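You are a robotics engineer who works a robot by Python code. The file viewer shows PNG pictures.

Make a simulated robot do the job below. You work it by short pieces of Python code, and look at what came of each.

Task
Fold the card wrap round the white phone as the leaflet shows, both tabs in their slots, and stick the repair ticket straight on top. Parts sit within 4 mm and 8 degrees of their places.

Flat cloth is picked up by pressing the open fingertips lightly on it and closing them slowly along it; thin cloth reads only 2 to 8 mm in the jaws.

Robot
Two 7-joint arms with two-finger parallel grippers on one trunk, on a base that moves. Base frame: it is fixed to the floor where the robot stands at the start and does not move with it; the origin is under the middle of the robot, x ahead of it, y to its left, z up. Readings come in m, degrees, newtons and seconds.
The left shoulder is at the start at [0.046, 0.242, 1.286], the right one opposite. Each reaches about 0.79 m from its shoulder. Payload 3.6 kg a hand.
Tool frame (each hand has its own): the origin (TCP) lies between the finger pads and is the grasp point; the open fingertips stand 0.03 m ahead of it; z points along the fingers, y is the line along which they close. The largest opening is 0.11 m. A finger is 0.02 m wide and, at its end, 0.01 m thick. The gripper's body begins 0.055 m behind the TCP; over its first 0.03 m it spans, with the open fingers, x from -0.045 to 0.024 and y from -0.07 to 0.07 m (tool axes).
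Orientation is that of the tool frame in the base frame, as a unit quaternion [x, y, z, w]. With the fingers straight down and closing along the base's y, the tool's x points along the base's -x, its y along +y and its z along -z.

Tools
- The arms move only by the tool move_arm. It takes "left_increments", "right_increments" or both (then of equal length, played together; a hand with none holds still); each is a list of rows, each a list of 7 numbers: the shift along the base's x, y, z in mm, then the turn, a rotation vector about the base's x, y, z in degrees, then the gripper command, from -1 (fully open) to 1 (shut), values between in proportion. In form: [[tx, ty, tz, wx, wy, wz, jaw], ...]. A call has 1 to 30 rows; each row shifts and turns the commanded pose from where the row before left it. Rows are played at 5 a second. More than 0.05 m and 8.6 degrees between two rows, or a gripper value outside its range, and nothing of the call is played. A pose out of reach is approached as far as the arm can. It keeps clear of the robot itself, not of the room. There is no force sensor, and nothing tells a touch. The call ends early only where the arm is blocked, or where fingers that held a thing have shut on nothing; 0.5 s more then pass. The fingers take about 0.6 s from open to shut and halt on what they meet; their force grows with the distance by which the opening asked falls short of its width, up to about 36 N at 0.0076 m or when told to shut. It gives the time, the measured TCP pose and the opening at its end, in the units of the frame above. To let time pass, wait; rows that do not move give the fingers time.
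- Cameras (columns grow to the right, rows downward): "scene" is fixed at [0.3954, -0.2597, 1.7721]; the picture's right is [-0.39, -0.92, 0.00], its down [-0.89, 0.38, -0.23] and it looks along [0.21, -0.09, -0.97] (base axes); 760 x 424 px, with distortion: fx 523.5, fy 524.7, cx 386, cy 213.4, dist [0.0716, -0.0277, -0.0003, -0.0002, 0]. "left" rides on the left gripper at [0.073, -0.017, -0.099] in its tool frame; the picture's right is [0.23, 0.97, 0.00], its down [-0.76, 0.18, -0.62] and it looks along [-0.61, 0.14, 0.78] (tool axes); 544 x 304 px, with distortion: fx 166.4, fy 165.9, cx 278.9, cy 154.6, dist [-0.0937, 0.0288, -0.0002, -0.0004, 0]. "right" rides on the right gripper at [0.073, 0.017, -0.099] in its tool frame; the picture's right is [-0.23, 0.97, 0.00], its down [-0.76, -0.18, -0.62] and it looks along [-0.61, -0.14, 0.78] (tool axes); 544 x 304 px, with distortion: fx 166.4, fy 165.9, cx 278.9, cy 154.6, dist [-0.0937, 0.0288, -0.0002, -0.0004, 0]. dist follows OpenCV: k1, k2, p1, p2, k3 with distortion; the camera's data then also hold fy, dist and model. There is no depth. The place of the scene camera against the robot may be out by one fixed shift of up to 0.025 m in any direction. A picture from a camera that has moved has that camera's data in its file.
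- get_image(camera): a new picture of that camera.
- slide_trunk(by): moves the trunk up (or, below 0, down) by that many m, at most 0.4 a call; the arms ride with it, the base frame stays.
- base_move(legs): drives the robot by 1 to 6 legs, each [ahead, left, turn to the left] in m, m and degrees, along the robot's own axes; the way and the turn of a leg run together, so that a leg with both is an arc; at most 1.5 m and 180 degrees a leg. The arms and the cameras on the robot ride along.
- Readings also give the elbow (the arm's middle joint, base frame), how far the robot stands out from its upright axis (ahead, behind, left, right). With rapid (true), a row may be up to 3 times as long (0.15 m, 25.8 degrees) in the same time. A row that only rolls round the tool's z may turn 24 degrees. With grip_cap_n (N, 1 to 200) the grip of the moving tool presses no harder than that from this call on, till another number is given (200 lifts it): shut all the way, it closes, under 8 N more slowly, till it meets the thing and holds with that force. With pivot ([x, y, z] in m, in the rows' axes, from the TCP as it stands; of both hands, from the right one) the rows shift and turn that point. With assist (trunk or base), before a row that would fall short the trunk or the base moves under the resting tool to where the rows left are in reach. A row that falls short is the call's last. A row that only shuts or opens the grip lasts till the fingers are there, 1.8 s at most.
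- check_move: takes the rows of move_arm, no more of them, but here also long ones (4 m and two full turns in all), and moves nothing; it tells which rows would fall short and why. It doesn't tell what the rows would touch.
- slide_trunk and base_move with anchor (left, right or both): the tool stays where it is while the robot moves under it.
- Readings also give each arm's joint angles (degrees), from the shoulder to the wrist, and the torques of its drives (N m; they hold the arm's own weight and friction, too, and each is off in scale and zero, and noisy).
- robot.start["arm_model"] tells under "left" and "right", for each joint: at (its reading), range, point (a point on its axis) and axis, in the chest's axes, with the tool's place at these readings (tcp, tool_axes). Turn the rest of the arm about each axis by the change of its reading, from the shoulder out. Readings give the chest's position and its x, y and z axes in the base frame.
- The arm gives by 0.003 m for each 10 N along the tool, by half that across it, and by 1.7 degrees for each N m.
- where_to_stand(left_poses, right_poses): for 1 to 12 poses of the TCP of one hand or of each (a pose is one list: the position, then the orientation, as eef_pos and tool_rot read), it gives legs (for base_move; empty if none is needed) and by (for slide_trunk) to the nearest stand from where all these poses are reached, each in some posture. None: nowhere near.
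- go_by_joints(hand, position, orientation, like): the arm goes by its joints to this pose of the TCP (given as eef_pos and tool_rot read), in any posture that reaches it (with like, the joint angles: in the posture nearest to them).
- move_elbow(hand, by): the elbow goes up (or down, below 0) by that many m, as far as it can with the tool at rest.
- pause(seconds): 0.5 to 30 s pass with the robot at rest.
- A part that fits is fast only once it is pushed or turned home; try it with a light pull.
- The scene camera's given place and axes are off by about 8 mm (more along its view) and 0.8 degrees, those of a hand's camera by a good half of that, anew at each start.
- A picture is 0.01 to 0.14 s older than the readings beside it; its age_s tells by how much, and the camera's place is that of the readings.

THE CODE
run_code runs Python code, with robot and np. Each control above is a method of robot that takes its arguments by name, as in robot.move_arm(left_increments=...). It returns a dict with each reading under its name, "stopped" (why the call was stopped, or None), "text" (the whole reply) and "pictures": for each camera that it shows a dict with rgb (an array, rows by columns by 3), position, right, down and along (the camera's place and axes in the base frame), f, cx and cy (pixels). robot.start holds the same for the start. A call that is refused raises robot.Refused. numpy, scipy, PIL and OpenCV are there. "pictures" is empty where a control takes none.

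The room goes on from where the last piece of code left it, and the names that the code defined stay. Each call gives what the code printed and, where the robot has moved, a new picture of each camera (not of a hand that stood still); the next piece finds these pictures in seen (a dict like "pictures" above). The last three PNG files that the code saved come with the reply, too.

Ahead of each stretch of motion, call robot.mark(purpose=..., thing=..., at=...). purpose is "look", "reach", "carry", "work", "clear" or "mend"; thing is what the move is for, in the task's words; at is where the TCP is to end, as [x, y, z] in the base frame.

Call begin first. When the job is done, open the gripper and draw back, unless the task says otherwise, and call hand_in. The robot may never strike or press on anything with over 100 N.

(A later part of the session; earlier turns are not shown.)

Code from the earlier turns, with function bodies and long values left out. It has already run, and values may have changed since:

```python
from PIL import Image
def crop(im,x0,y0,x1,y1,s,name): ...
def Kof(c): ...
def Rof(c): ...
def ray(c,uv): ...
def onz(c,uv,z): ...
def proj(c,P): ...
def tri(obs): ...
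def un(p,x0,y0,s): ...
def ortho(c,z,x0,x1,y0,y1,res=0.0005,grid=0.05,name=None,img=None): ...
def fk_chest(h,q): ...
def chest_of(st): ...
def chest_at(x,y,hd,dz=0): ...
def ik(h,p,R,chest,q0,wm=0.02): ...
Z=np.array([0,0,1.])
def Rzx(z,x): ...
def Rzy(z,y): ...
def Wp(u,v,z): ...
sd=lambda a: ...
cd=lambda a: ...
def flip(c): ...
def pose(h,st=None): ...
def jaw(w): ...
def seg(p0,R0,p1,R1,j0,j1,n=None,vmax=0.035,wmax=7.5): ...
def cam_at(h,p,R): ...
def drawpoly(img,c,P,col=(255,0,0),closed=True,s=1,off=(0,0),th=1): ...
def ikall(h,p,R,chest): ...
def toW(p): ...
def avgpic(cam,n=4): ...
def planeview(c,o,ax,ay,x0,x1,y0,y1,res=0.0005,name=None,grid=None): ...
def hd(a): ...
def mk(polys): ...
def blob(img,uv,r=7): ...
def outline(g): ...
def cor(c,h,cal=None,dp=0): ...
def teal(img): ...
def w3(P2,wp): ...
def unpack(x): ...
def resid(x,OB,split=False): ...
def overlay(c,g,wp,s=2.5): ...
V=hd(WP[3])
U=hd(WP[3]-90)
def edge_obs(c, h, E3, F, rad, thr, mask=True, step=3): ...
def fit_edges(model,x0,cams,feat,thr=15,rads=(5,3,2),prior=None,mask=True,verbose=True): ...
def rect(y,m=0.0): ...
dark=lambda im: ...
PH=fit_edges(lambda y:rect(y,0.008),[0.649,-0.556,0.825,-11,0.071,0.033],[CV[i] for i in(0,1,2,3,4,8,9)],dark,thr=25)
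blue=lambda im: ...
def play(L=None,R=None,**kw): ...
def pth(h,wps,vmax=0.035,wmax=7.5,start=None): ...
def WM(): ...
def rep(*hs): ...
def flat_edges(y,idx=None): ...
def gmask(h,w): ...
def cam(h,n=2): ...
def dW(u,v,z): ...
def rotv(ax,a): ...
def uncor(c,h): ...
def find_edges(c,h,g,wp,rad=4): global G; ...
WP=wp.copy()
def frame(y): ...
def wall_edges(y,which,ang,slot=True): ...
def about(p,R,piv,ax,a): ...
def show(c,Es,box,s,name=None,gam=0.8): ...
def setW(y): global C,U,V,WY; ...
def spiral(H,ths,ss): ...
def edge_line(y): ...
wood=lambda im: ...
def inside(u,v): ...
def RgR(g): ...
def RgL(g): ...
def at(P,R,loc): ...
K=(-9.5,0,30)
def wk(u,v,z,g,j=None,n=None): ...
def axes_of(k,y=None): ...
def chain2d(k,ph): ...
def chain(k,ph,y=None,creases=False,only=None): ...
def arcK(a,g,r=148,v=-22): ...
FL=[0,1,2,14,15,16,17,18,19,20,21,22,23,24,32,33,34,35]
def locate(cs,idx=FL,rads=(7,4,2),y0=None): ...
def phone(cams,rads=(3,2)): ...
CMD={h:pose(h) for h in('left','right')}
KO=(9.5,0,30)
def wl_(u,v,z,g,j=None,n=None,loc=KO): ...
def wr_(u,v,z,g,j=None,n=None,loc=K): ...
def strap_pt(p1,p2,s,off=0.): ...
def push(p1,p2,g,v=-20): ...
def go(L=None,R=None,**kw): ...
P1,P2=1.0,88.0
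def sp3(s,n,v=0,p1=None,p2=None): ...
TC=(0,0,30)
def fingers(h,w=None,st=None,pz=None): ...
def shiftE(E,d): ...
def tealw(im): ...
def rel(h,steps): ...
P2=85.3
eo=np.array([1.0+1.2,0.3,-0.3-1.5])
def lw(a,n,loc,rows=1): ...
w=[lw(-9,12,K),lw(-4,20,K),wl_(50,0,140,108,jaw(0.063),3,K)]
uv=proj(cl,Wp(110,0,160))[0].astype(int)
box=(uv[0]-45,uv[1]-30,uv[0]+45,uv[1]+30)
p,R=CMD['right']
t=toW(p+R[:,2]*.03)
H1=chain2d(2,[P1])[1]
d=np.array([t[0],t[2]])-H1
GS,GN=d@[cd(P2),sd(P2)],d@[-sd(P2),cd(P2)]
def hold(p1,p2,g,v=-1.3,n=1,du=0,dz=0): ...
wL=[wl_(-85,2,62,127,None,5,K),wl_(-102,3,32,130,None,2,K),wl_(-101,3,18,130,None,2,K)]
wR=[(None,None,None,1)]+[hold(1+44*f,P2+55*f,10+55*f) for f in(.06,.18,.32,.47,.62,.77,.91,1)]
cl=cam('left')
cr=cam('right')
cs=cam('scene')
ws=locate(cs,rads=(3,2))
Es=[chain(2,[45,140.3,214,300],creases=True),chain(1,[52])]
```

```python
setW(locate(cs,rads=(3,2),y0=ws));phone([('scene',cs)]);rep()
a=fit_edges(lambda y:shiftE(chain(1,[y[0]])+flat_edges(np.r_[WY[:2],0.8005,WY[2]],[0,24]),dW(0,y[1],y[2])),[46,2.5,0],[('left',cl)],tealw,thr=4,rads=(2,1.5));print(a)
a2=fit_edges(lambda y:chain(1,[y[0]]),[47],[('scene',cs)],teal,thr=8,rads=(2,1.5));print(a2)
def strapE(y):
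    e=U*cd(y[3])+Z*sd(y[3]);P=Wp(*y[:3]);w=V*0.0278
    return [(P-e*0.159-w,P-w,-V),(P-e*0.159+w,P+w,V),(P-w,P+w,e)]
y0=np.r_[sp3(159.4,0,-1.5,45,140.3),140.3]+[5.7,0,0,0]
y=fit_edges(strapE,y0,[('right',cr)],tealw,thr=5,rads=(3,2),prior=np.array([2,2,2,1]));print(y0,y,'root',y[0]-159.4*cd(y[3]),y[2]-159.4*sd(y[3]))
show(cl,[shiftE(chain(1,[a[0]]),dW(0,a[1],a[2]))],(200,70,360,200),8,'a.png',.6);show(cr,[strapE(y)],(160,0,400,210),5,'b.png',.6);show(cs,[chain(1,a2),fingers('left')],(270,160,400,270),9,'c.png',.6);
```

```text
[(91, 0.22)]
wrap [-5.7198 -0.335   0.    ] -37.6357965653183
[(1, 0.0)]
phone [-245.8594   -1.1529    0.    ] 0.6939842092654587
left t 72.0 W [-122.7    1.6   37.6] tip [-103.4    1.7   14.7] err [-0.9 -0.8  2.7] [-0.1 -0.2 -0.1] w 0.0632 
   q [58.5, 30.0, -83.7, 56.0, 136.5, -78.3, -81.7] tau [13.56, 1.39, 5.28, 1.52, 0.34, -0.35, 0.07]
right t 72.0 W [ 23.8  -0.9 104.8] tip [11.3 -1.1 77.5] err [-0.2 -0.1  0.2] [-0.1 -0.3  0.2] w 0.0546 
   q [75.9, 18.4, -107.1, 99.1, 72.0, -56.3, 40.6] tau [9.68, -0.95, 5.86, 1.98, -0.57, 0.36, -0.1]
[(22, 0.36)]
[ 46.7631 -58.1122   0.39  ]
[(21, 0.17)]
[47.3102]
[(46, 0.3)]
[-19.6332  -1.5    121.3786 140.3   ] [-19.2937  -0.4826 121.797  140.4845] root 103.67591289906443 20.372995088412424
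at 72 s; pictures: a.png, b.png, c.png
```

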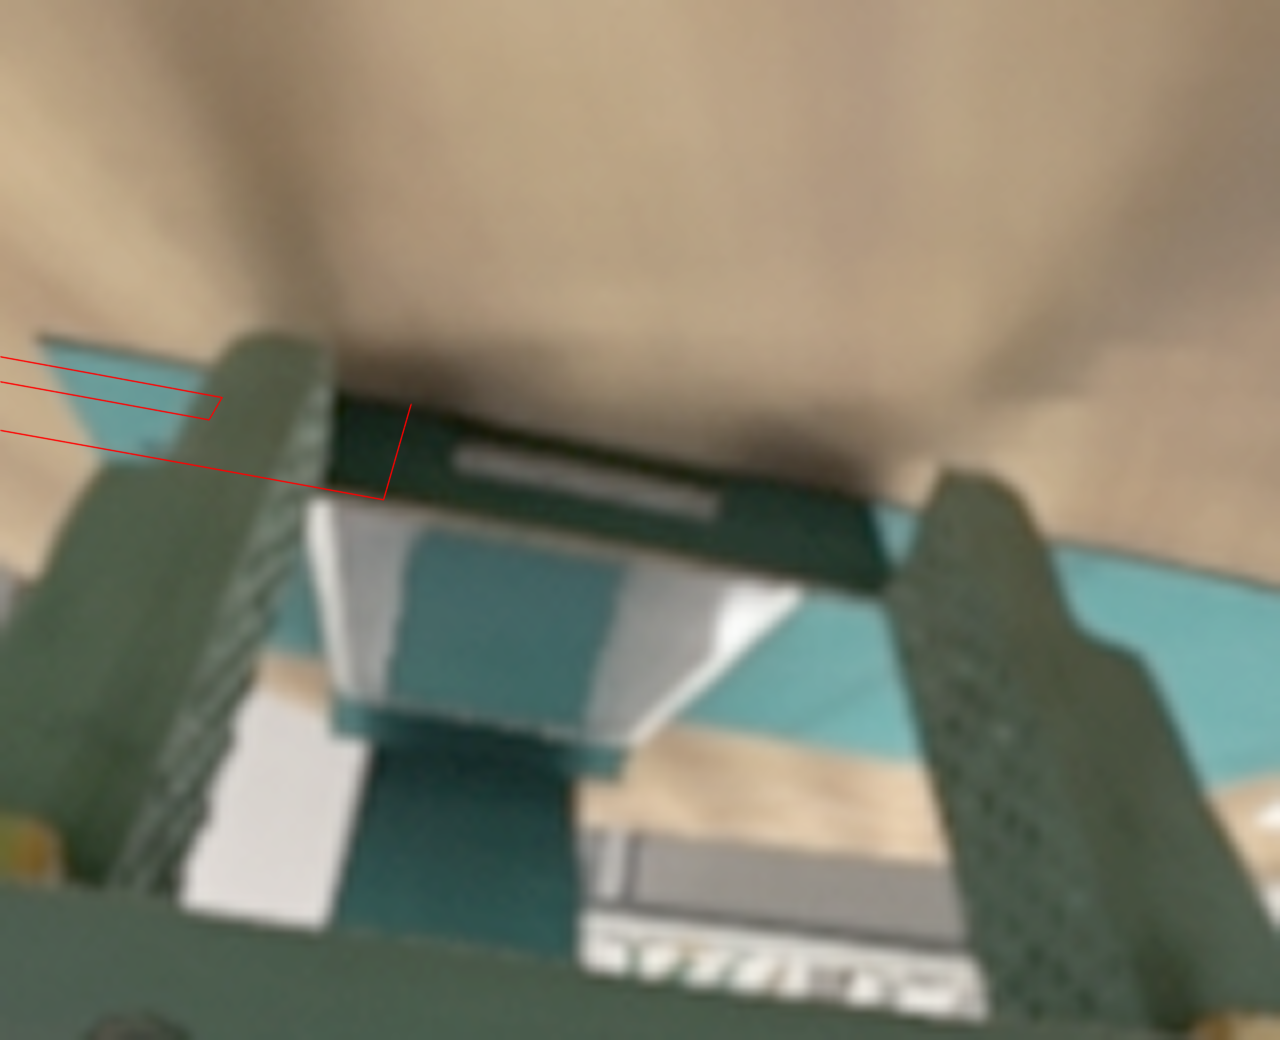

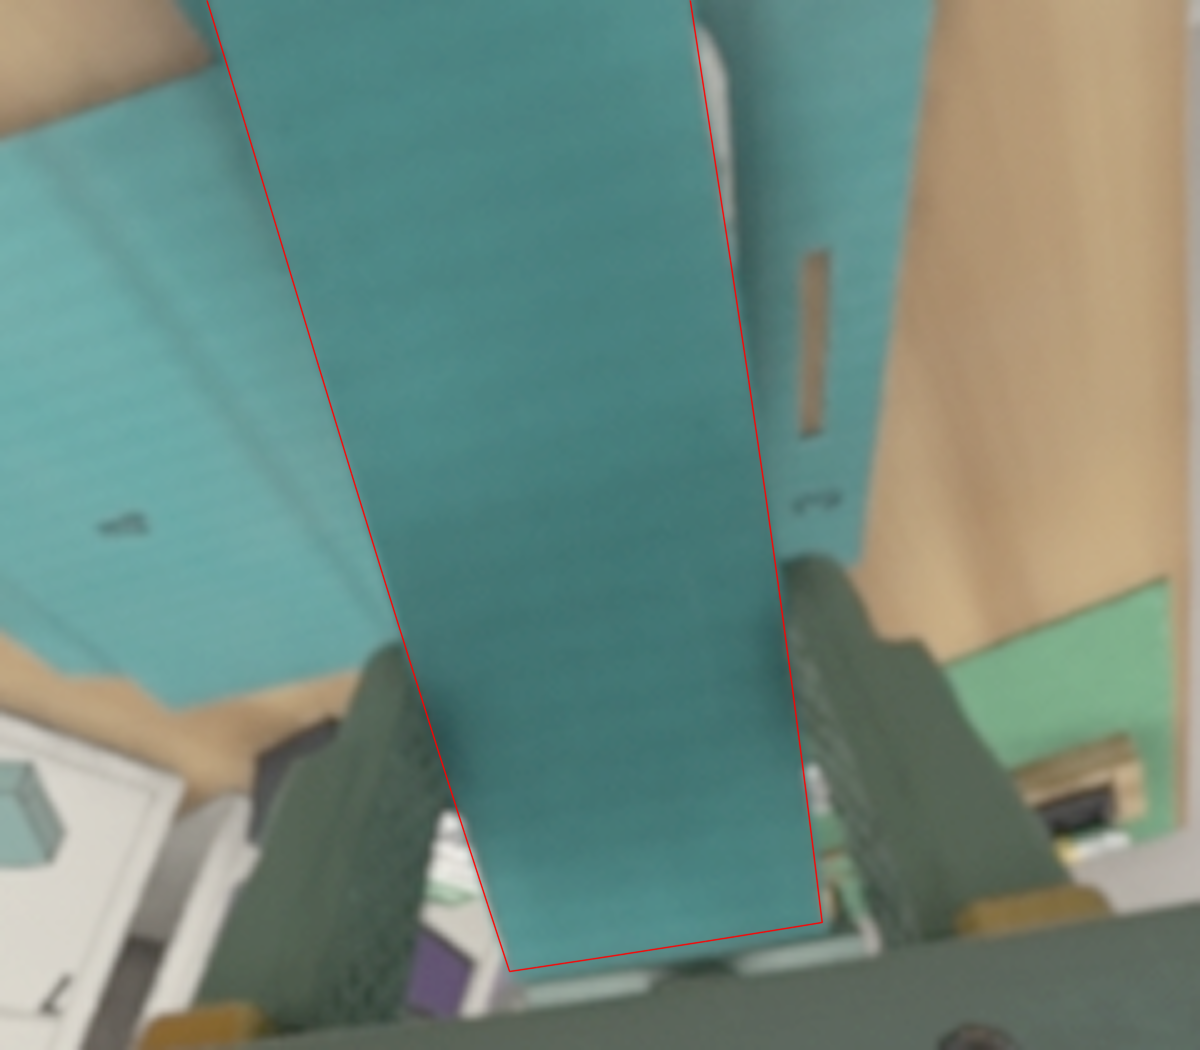

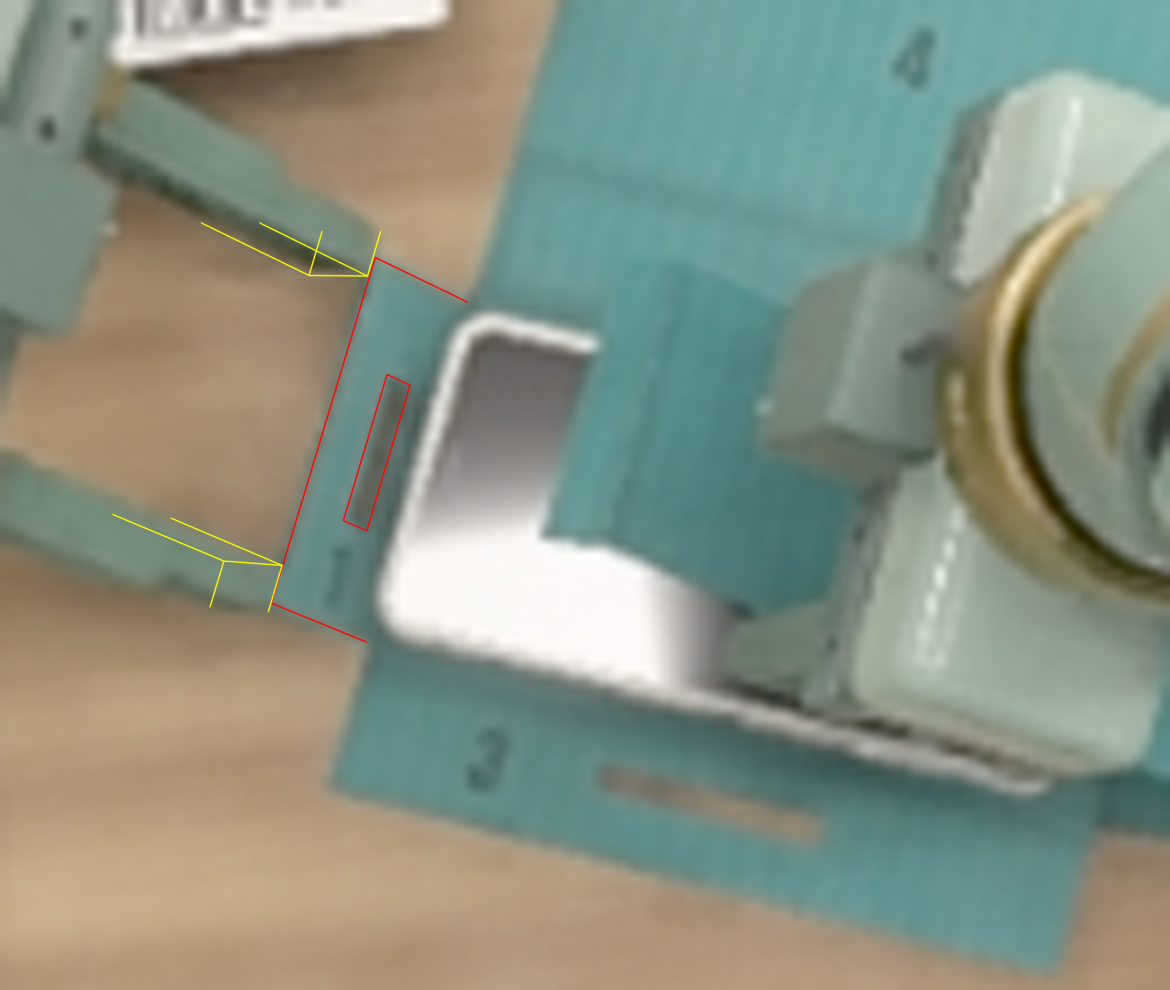

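```python
def holdh(hu,hz,p2,g,v=-0.8,n=1):
    # flap hinge at (hu,hz), strap angle p2
    e=np.array([cd(p2),sd(p2)]);q=np.array([hu,hz])-e*(159.4-SG)
    return wr_(q[0],v,q[1],g,None,n,(0,0,30-DG))
p,R=CMD['right'];t=toW(p+R[:,2]*.03)[[0,2]];e=np.array([cd(140.4),sd(140.4)]);g_=np.array([cd(65),sd(65)])
s_,DG=np.linalg.solve(np.c_[e,g_],np.array([-19.6,122.0])-t);SG=159.4-s_;print(SG,DG)
def byroot(ru,rz,p2,g,**k): return holdh(ru+159.4*cd(p2),rz+159.4*sd(p2),p2,g,**k)
wR=[byroot(103,19,143,67),byroot(101,19,147,70),byroot(96,21,151,73),byroot(90,23.5,155,75),byroot(83,25.5,159,77),byroot(76,26.7,163,79),byroot(70,27,166,80),byroot(66,27,169,81)]
wL=[wl_(-97,2.5,13,126,None,1,K),wl_(-94,2.5,12.5,126,None,1,K),wl_(-91,2.5,13,126,None,1,K),wl_(-88,2.5,14.5,126,None,1,K),wl_(-86,2.5,15.5,126,None,1,K),wl_(-83,2.5,16.5,126,None,3,K)]
robot.mark(purpose='work',thing='strap 2 and wall 1 of the card wrap',at=list(wR[-1][0]))
st=go(L=pth('left',wL),R=pth('right',wR),grip_cap_n=6);rep()
cl=cam('left');cr=cam('right');cs=cam('scene')
ws=locate(cs,rads=(4,2))
y0=np.array([66+159.4*cd(169),-0.8,27+159.4*sd(169),169])
y=fit_edges(strapE,y0,[('right',cr)],tealw,thr=5,rads=(3,2),prior=np.array([2,2,2,1]));print(y0,y,'root',y[0]-159.4*cd(y[3]),y[2]-159.4*sd(y[3]))
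show(cl,[strapE(y0)],(200,70,360,200),8,'a.png',.6);show(cr,[strapE(y0)],(160,0,400,210),5,'b.png',.6);show(cs,[strapE(y0),fingers('left')],(270,160,400,270),9,'c.png',.6);
```

```text
110.90626037514153 15.140092490870293
left t 74.3 W [-110.1    2.2   37.7] tip [-92.3   2.2  13.5] err [-1.7 -0.3  2.5] [ 0.1 -0.3 -0.1] w 0.0632 
   q [60.7, 30.7, -88.3, 61.5, 132.1, -72.9, -77.9] tau [13.38, -0.43, 5.83, 1.47, 0.68, -0.25, 0.03]
right t 74.3 W [-39.7  -1.1  63.4] tip [-44.1  -1.   33.7] err [ 0.9 -0.3  0.6] [ 0.3 -0.6 -0. ] w 0.0556 
   q [73.8, -4.5, -108.4, 66.7, 93.7, -69.4, 30.7] tau [10.39, -6.25, 5.38, 2.41, -0.18, 1.21, -0.01]
[(39, 0.25)]
wrap [311.2115   2.9562   0.    ] -37.19537412750704
[(30, 0.48)]
[-90.4714  -0.8     57.415  169.    ] [-90.2002  -0.9219  60.8205 169.2962] root 66.42635712379595 31.21495498941294
at 74 s; pictures: scene, right, left, a.png, b.png, c.png
```

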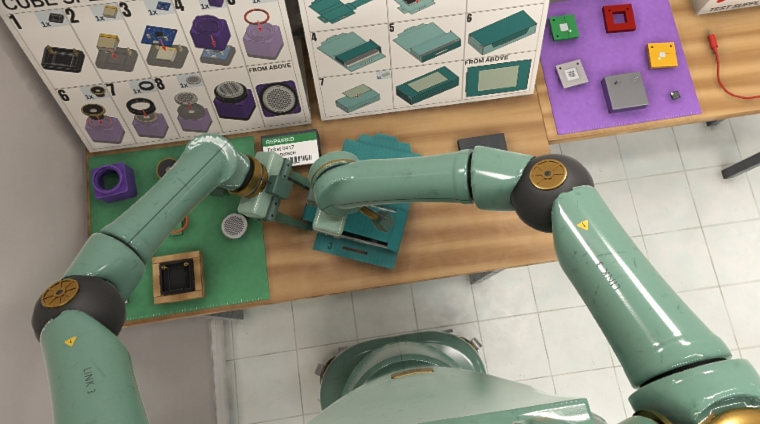

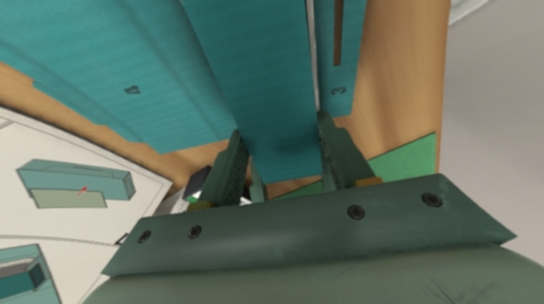

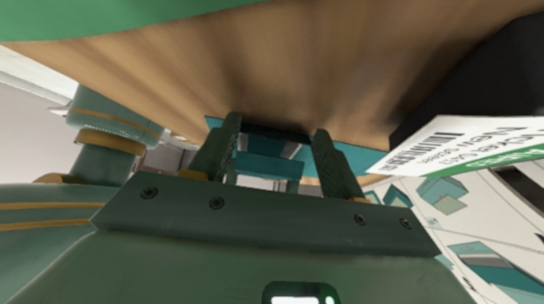

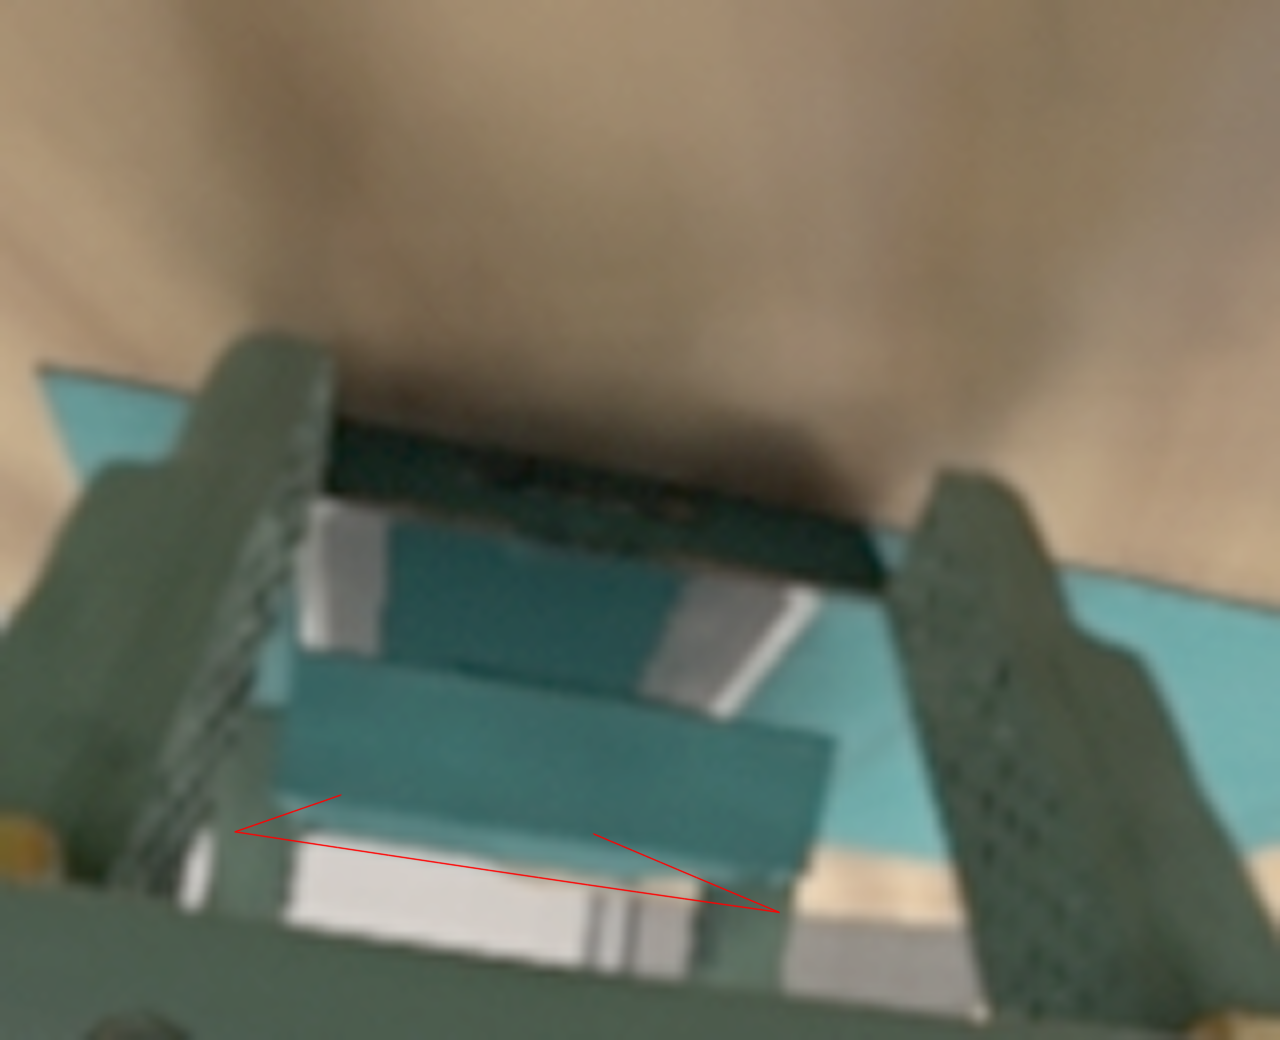

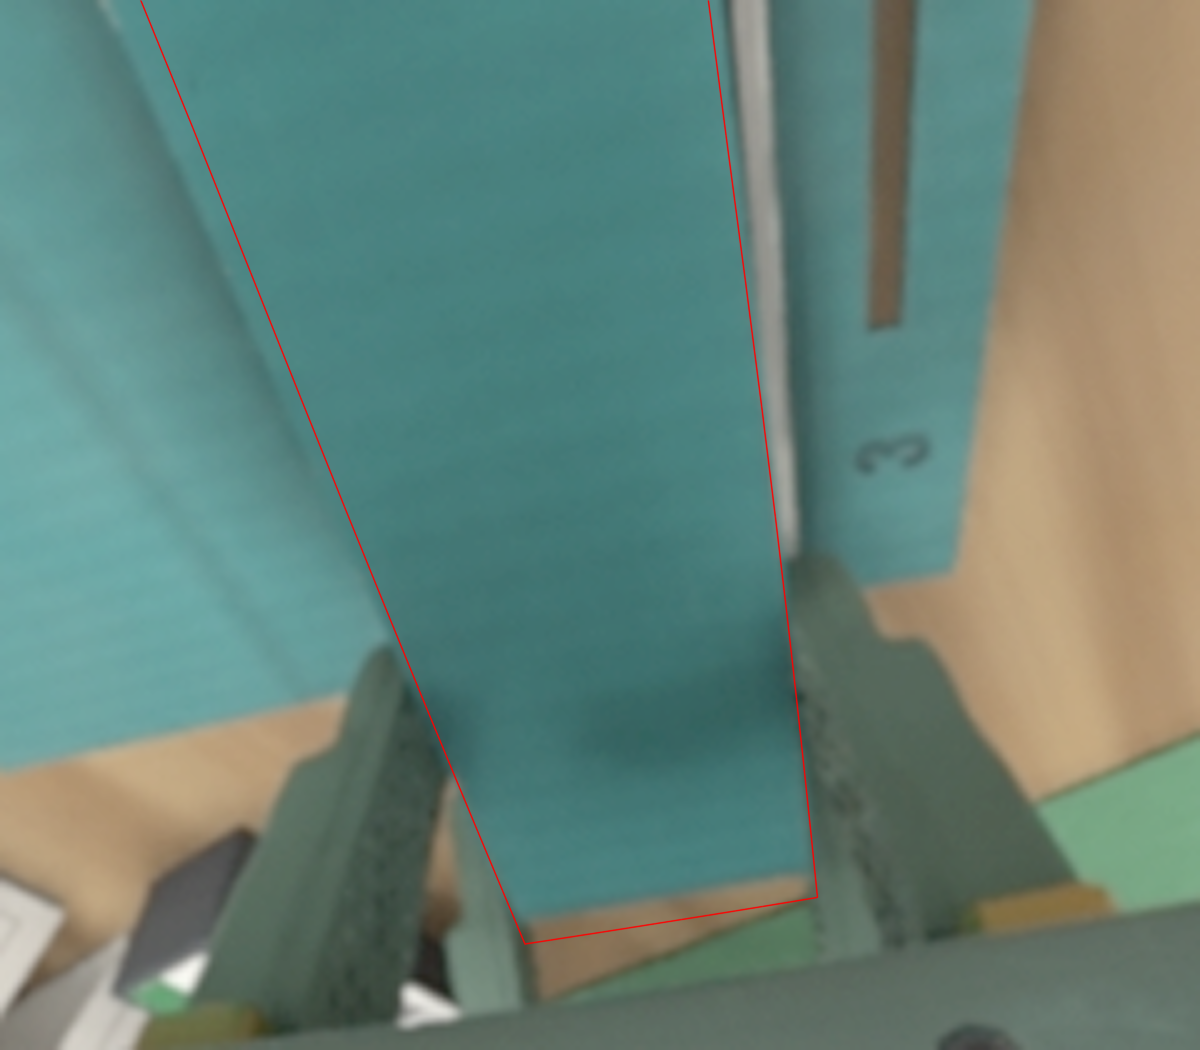

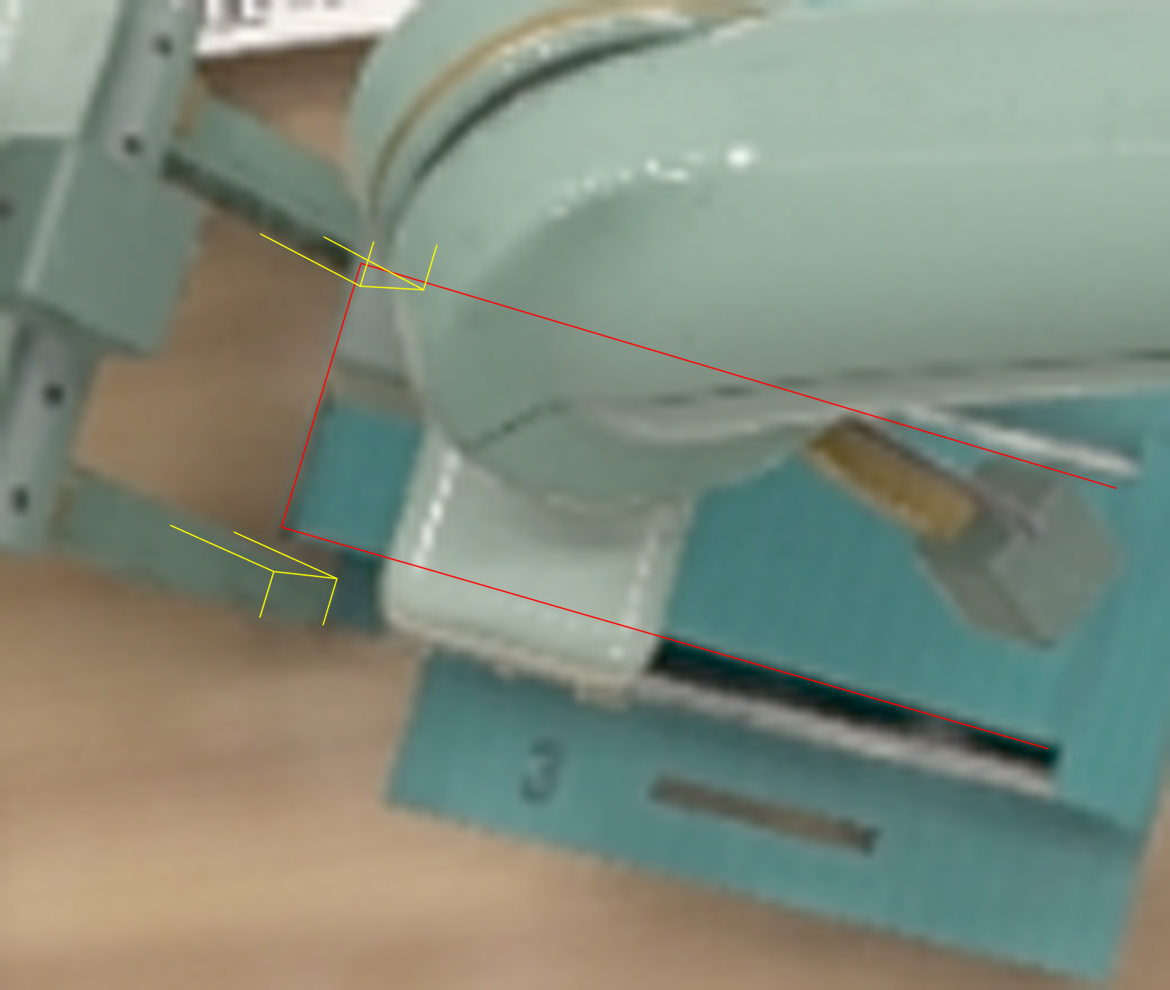

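```python
def tiltE(E,y):
    # y: du,dv,dyaw,pitch about the left edge
    M=rotv(Z,y[2])@rotv(-V,y[3]);o=Wp(-78.5,0,0)
    return [(o+M@(e[0]-o)+dW(y[0],y[1],0),o+M@(e[1]-o)+dW(y[0],y[1],0),M@e[2]) for e in E]
FE=lambda idx:flat_edges(np.r_[WY[:2],WP[2],WY[2]],idx)
b=fit_edges(lambda y:tiltE(FE([0,1,2,17,18,19,20,21,22,23,24,32,33,34,35]),y),[12,0,0,0],[('scene',cs),('right',cr)],teal,thr=15,rads=(3,2),prior=np.array([5,5,2,5]));print(b)
PE=lambda du,dv,m=0.008:rect(np.r_[Wp(du,dv,10.5),WY[2],PH[4:]],m)
PO=lambda du,dv,z=10.5:rect(np.r_[Wp(du,dv,z),WY[2],0.0733,0.0357])
Es=[tiltE(FE(FL),b),tiltE(PO(0.5,0),b),tiltE(chain(2,[135])+chain(1,[47]),b)]
show(cs,Es,(330,180,430,275),12,'a.png',.6);show(cs,[],(330,180,430,275),12,'b.png',.6);show(cl,Es,(200,90,340,190),9,'c.png',.5);
```

```text
[(59, 0.36), (143, 0.41)]
[11.9202 -0.4042  0.0175  6.658 ]
at 74 s; pictures: a.png, b.png, c.png
```

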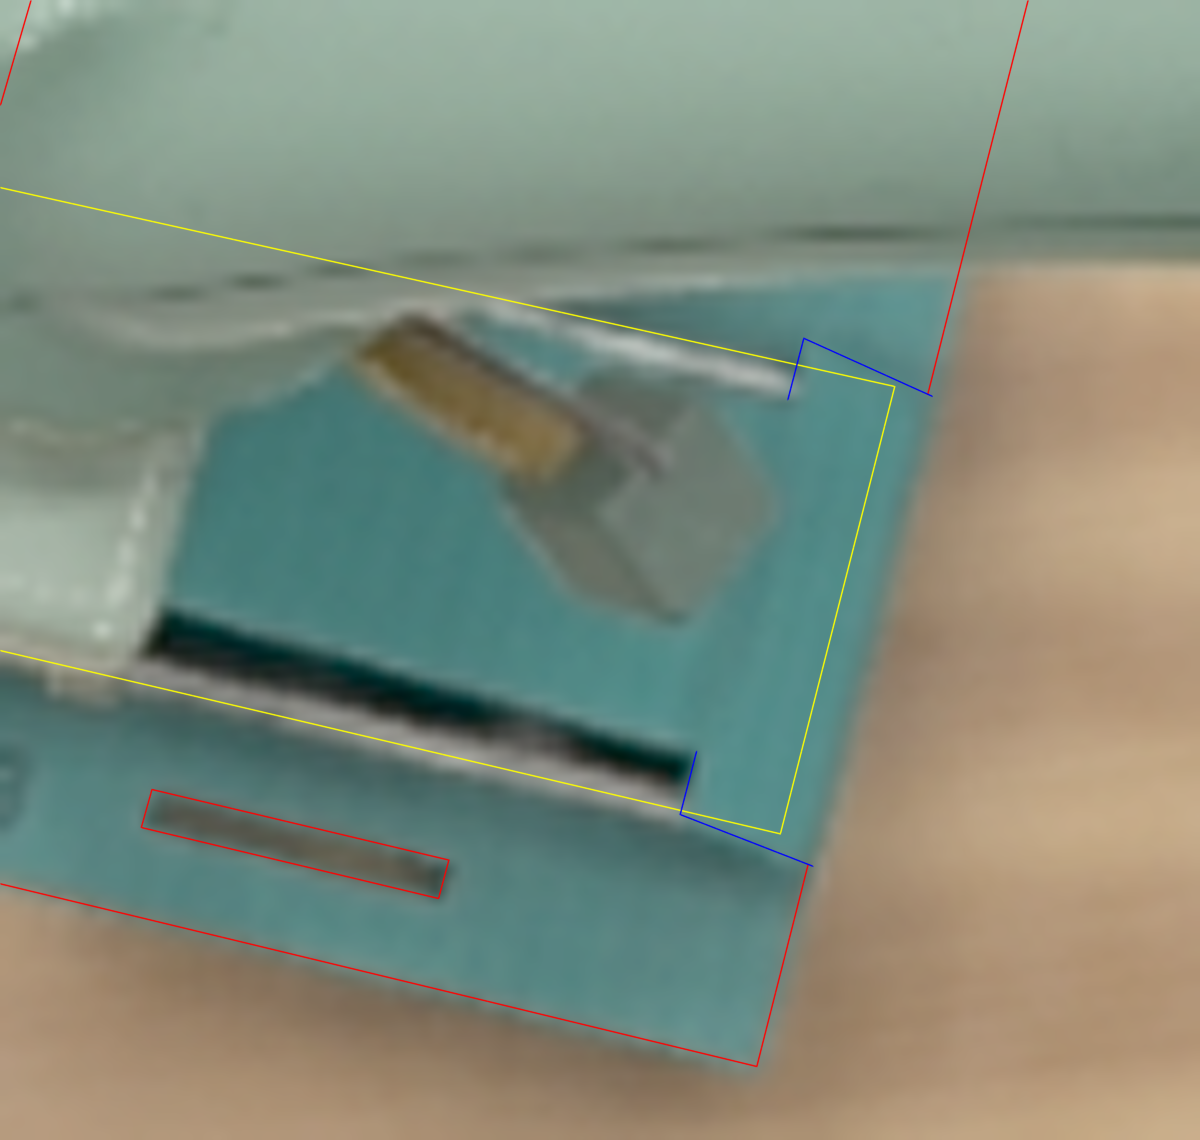

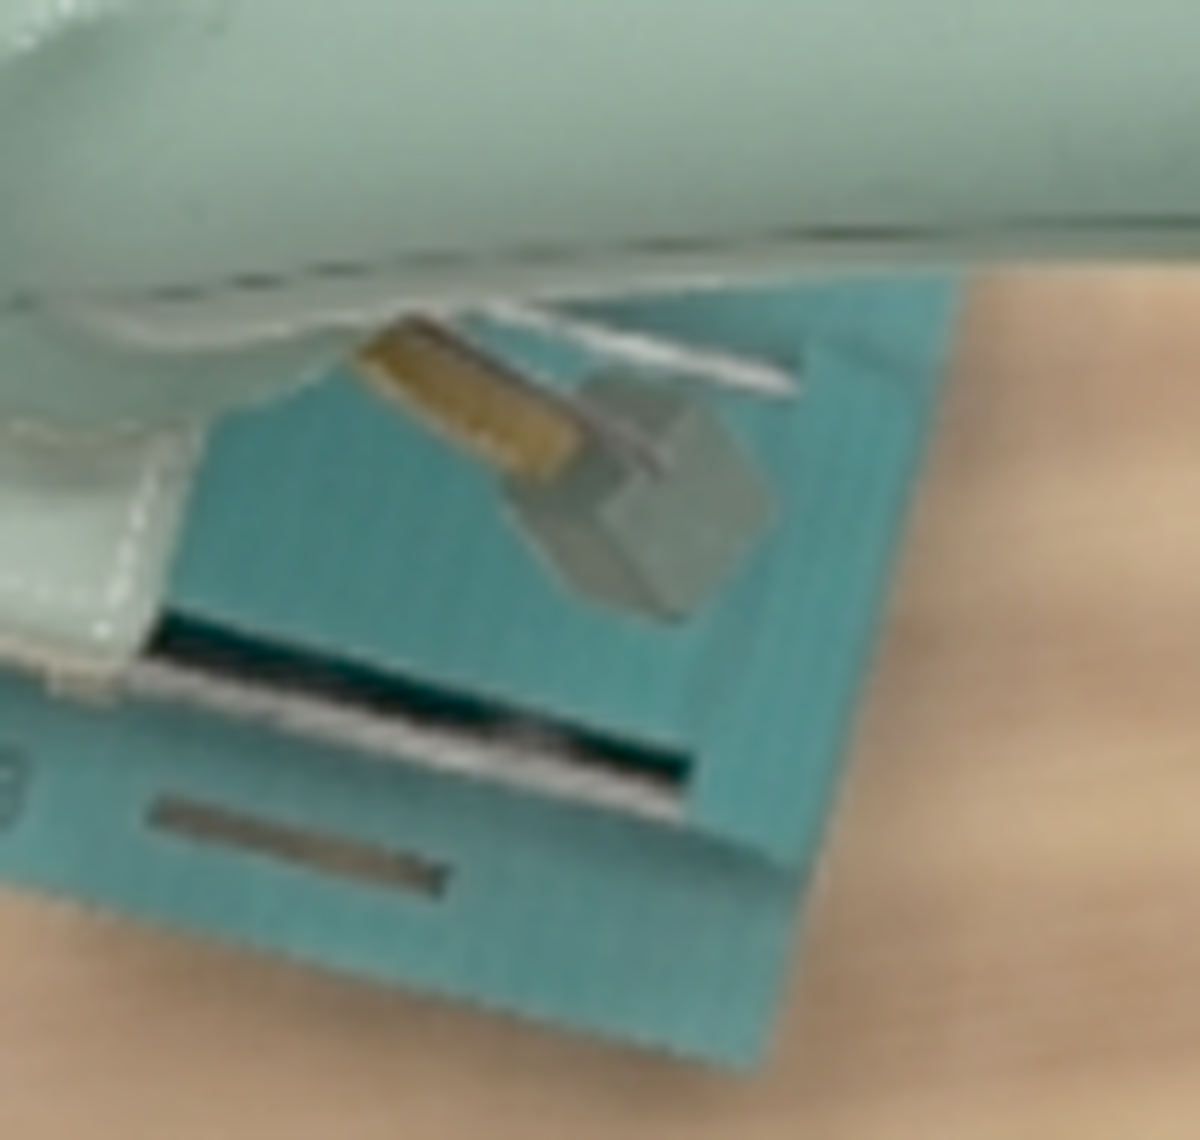

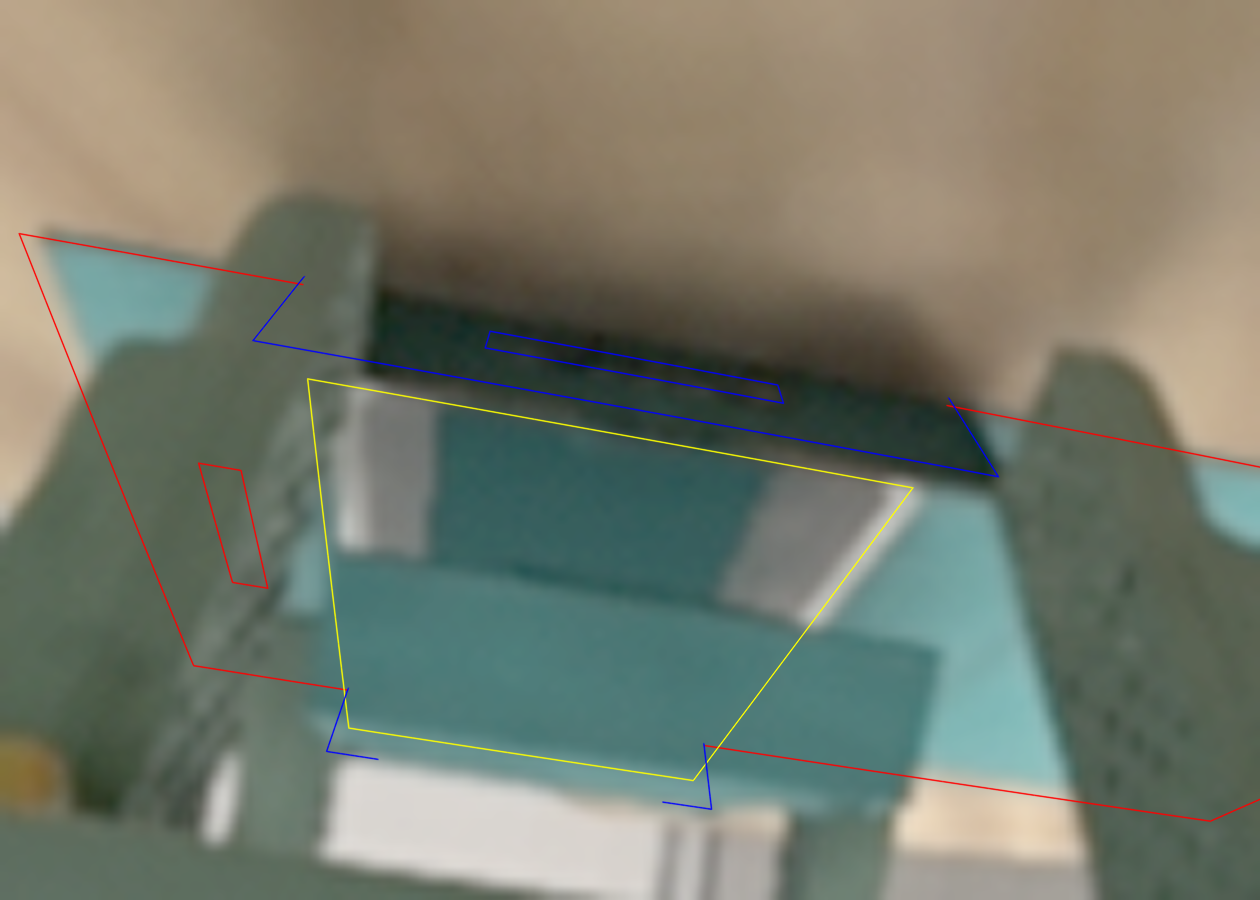

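```python
SG,DG=114.5,11.5
robot.mark(purpose='mend',thing='wall 1 of the card wrap',at=list(wl_(-77,2.5,11,126,loc=TC)[0]))
wR=[byroot(77,30,172,77),byroot(83,27.5,169.5,74),byroot(89,27,167,70),byroot(95,27,165,68)]
st=go(R=pth('right',wR),L=pth('left',[(None,None,None,3),(CMD['left'][0]+dW(-4,0,0),None,None,1),(None,None,jaw(0.086),2)]),grip_cap_n=8);rep()
cl=cam('left');cr=cam('right');cs=cam('scene')
b=fit_edges(lambda y:tiltE(FE([0,1,2,17,18,19,20,21,22,23,24,32,33,34,35]),y),[12,0,0,1],[('scene',cs),('right',cr)],teal,thr=15,rads=(4,3,2),prior=np.array([5,5,2,5]));print(b)
Es=[tiltE(FE(FL),b),tiltE(PO(0,0),b),tiltE(chain(2,[83,165,235,320],creases=True)+chain(1,[47]),b)]
show(cs,Es,(290,170,440,275),9,'a.png',.6);show(cr,Es,(160,0,400,210),5,'b.png',.6);show(cl,Es,(200,90,340,190),9,'c.png',.5);
```

```text
left t 75.8 W [-113.9    3.    37.6] tip [-96.3   2.9  13.3] err [-1.6  0.5  2.4] [-0.2  0.  -0. ] w 0.0864 
   q [60.8, 30.5, -88.3, 60.7, 132.2, -73.5, -78.0] tau [15.34, 1.33, 6.03, 0.39, 0.43, -0.41, 0.03]
right t 75.8 W [-9.2 -0.5 74.1] tip [-20.2  -0.4  46.2] err [-0.5  0.3  0.3] [ 0.2 -0.3  0.5] w 0.0553 
   q [74.3, 9.4, -109.2, 86.3, 76.0, -55.0, 36.7] tau [9.47, -2.85, 5.07, 2.03, -0.09, 0.44, 0.08]
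[(82, 0.58), (178, 0.3)]
[13.4818 -1.3197  0.177   0.2865]
at 76 s; pictures: scene, right, left, a.png, b.png, c.png
```

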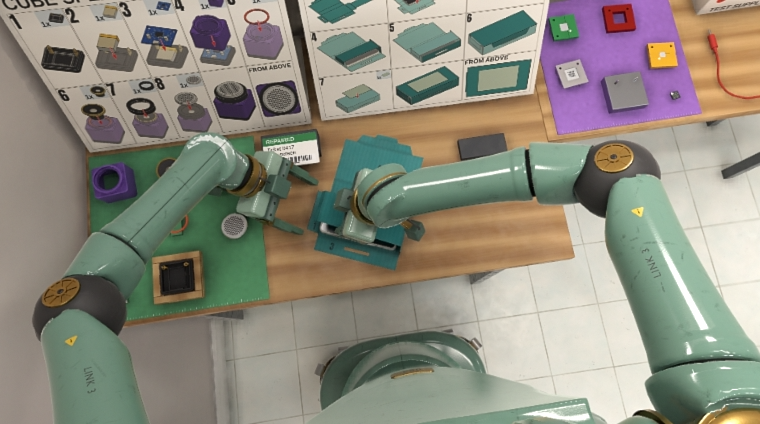

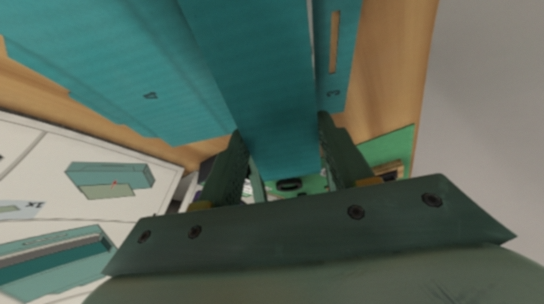

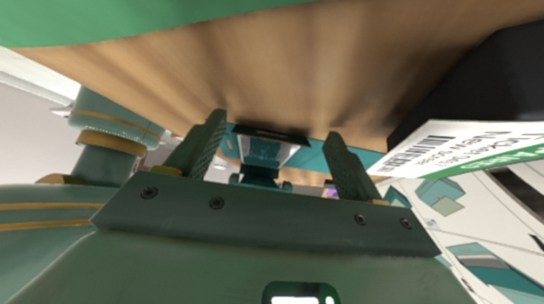

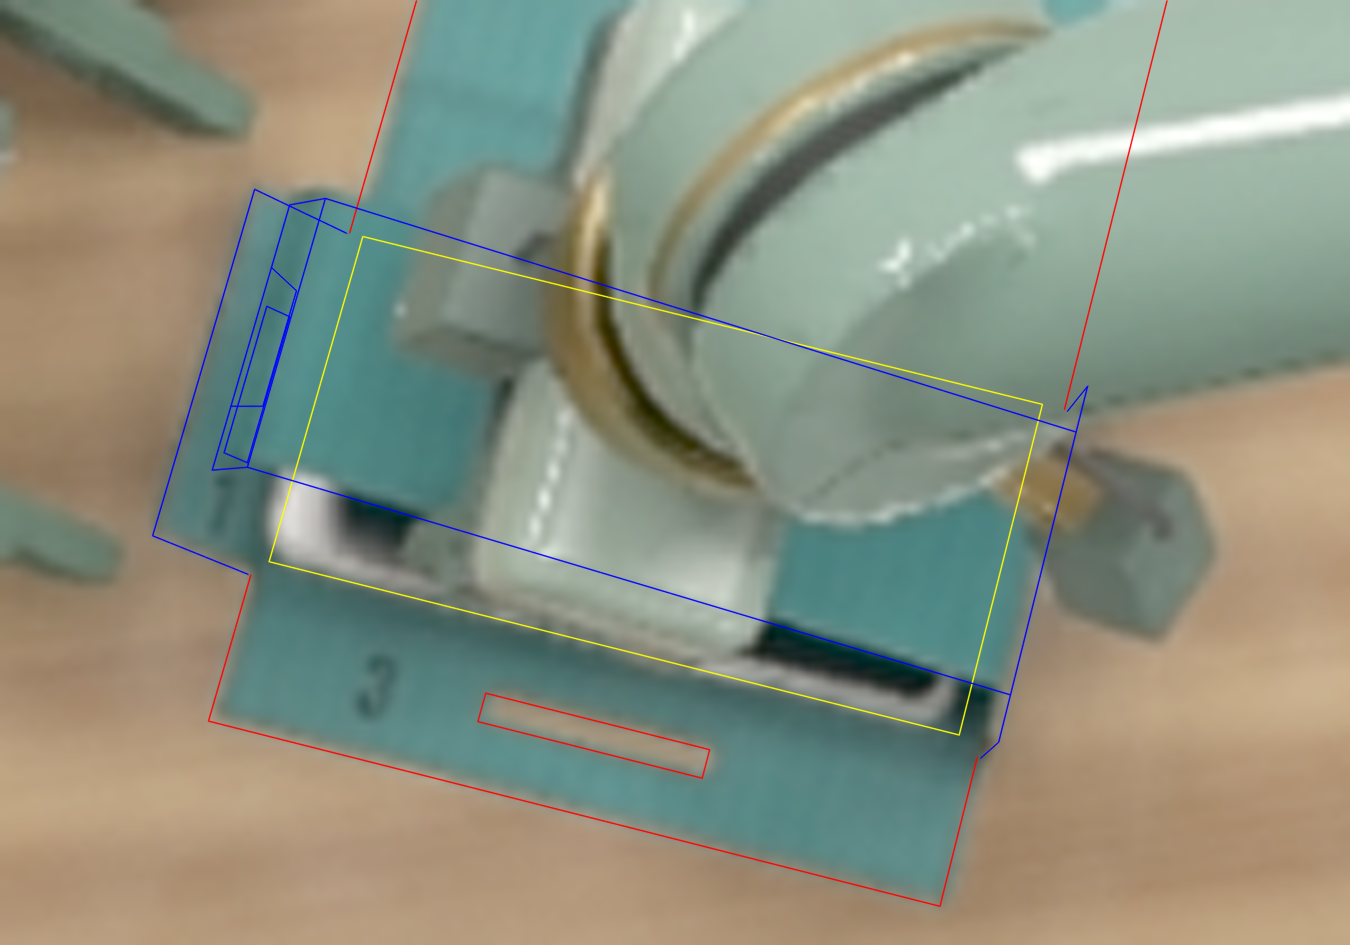

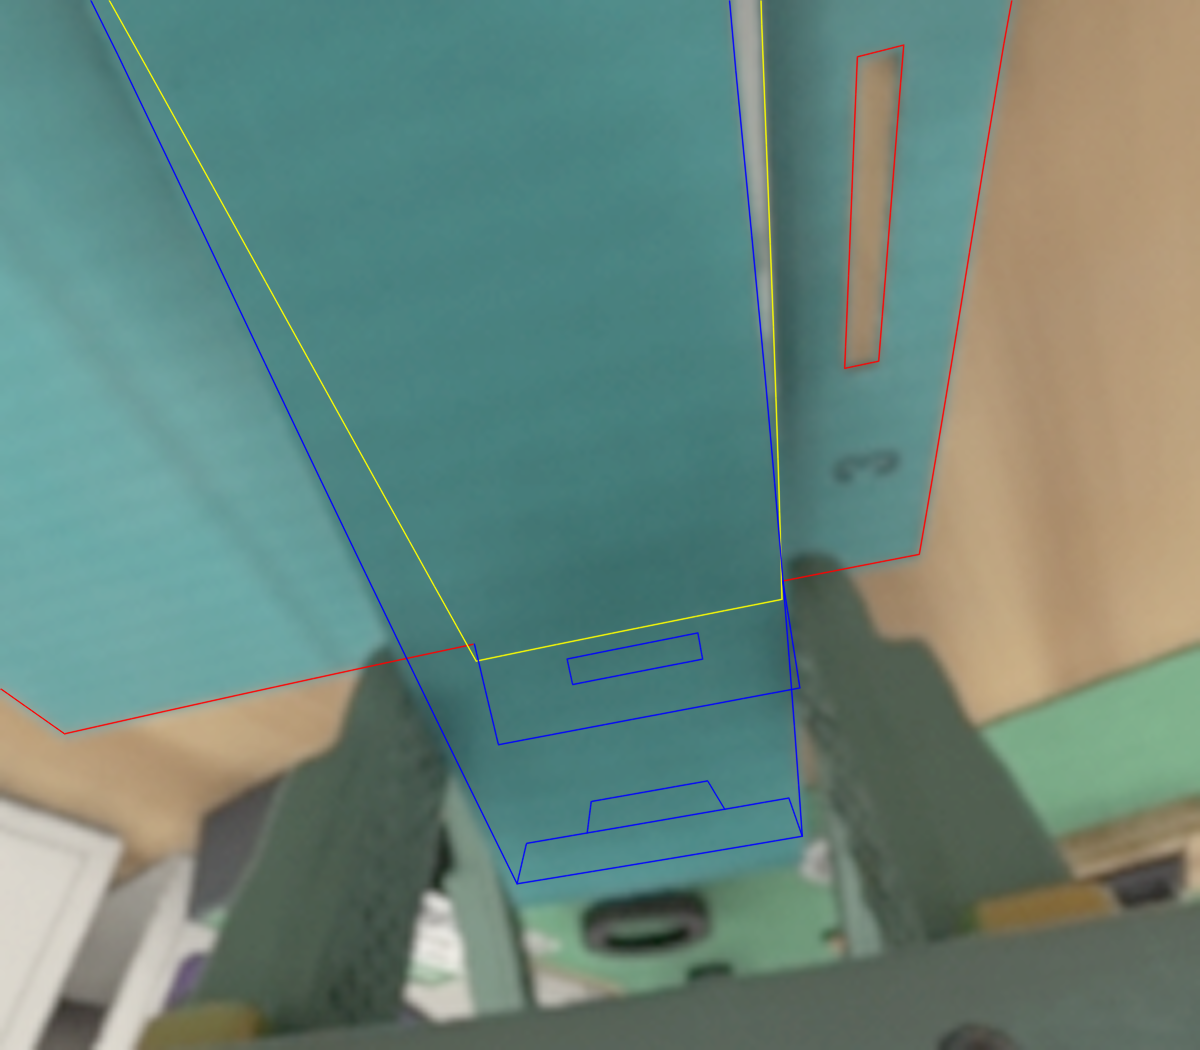

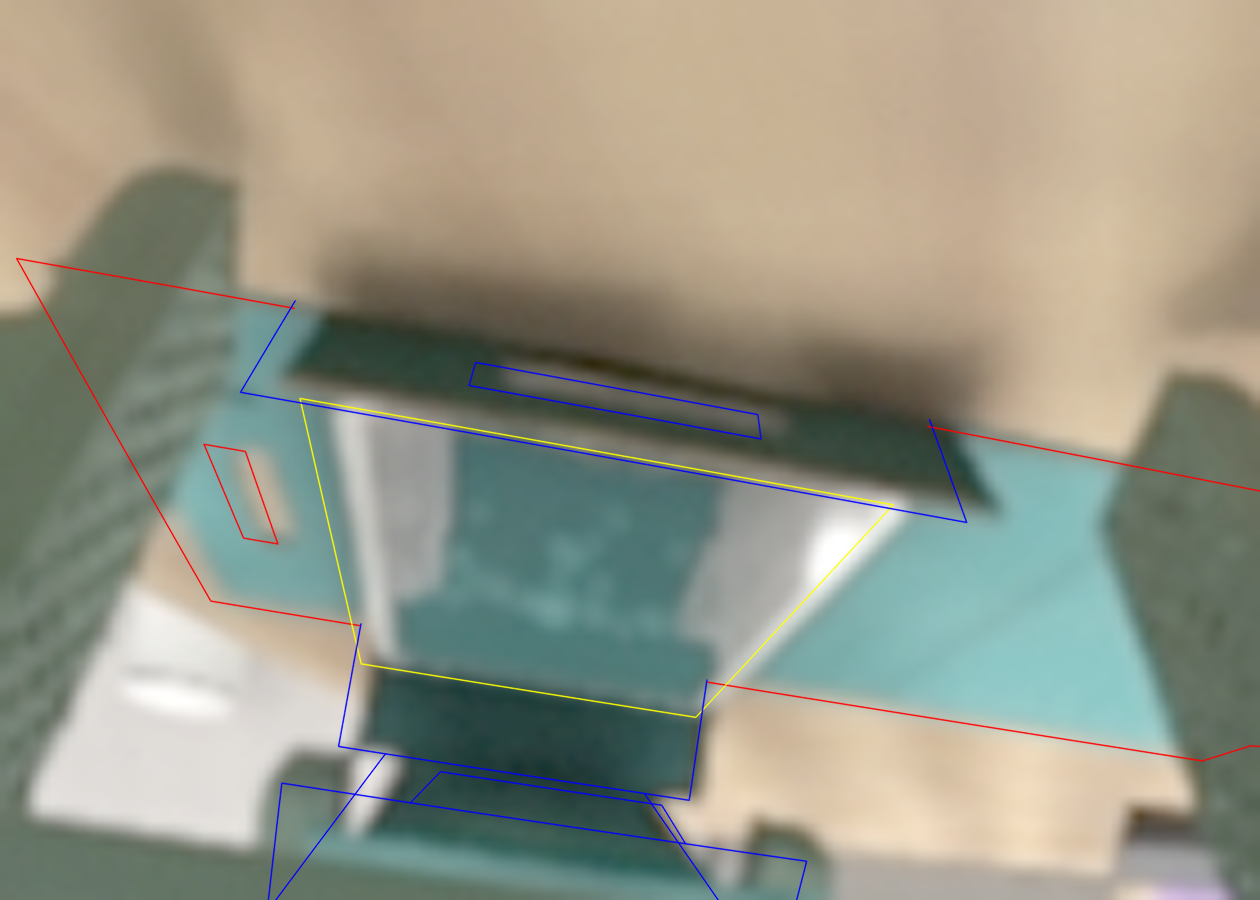

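```python
def locate(cs,idx=FL,rads=(4,2),d0=(0,0,0)):
    y0=np.r_[Wp(d0[0],d0[1],0)[:2],WY[2]+d0[2]]
    ws=fit_edges(lambda y:flat_edges(np.r_[y[:2],WP[2],y[2]],idx),y0,[('scene',cs)],teal,thr=15,rads=rads,prior=np.array([.01,.01,3]));print('wrap',toW(np.r_[ws[:2],0.8]),ws[2]);return ws
setW(locate(cs,d0=(14,0,0),rads=(2,2)))
y0=np.array([78+159.4*cd(162),-0.5,27.3+159.4*sd(162),162])
def fitstrap(cr,ru,p2,rz=27.3):
    f=lambda y:np.array([y[0]+159.4*cd(y[2]),y[1],rz+159.4*sd(y[2]),y[2]])
    y=fit_edges(lambda y:strapE(f(y)),[ru,-0.5,p2],[('right',cr)],tealw,thr=4,rads=(3,2),prior=np.array([2,1,2]));print('root u,v,angle',y,'hook',f(y));return f(y)
y=fitstrap(cr,78,162);show(cr,[strapE(y)],(160,0,400,210),5,'b.png',.6)
t=(-78.5-16.5*cd(47)+1.5,2.6,0.75+16.5*sd(47)-2.4-0.8)
robot.mark(purpose='reach',thing='wall 1 of the card wrap',at=list(wl_(*t,126,loc=TC)[0]))
st=go(L=pth('left',[wl_(*t,126,None,2,TC),(None,None,jaw(0.066),1)]),grip_cap_n=9);rep()
cl=cam('left');cr=cam('right');cs=cam('scene')
locate(cs)
show(cl,[shiftE(chain(1,[47]),dW(0,2.6,-.8))],(200,90,340,190),9,'c.png',.5);
```

```text
[(89, 0.1)]
wrap [14.6013 -0.0418  0.    ] -37.51273880941082
[(61, 0.58)]
root u,v,angle [ 81.6644  -0.9702 163.0344] hook [-70.7985  -0.9702  73.8126 163.0344]
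left t 77.9 W [-104.4    2.7   36.3] tip [-86.7   2.5  12. ] err [1.5 0.1 2.4] [-0.1  0.  -0.3] w 0.0753 
   q [60.4, 29.8, -88.9, 63.7, 129.7, -71.1, -75.3] tau [15.6, 1.12, 7.05, 0.15, 0.2, 0.15, 0.02]
right t 77.9 W [-23.6   0.1  73.9] tip [-34.7   0.2  46. ] err [-0.3  0.8  0.1] [ 0.2 -0.3  0.2] w 0.0553 
   q [74.2, 9.4, -109.2, 86.2, 75.9, -54.9, 36.9] tau [9.23, -3.91, 5.23, 2.89, 0.03, 0.56, -0.02]
[(89, 0.13)]
wrap [0.3537 0.5265 0.    ] -38.11158786763046
at 78 s; pictures: scene, left, b.png, c.png
```

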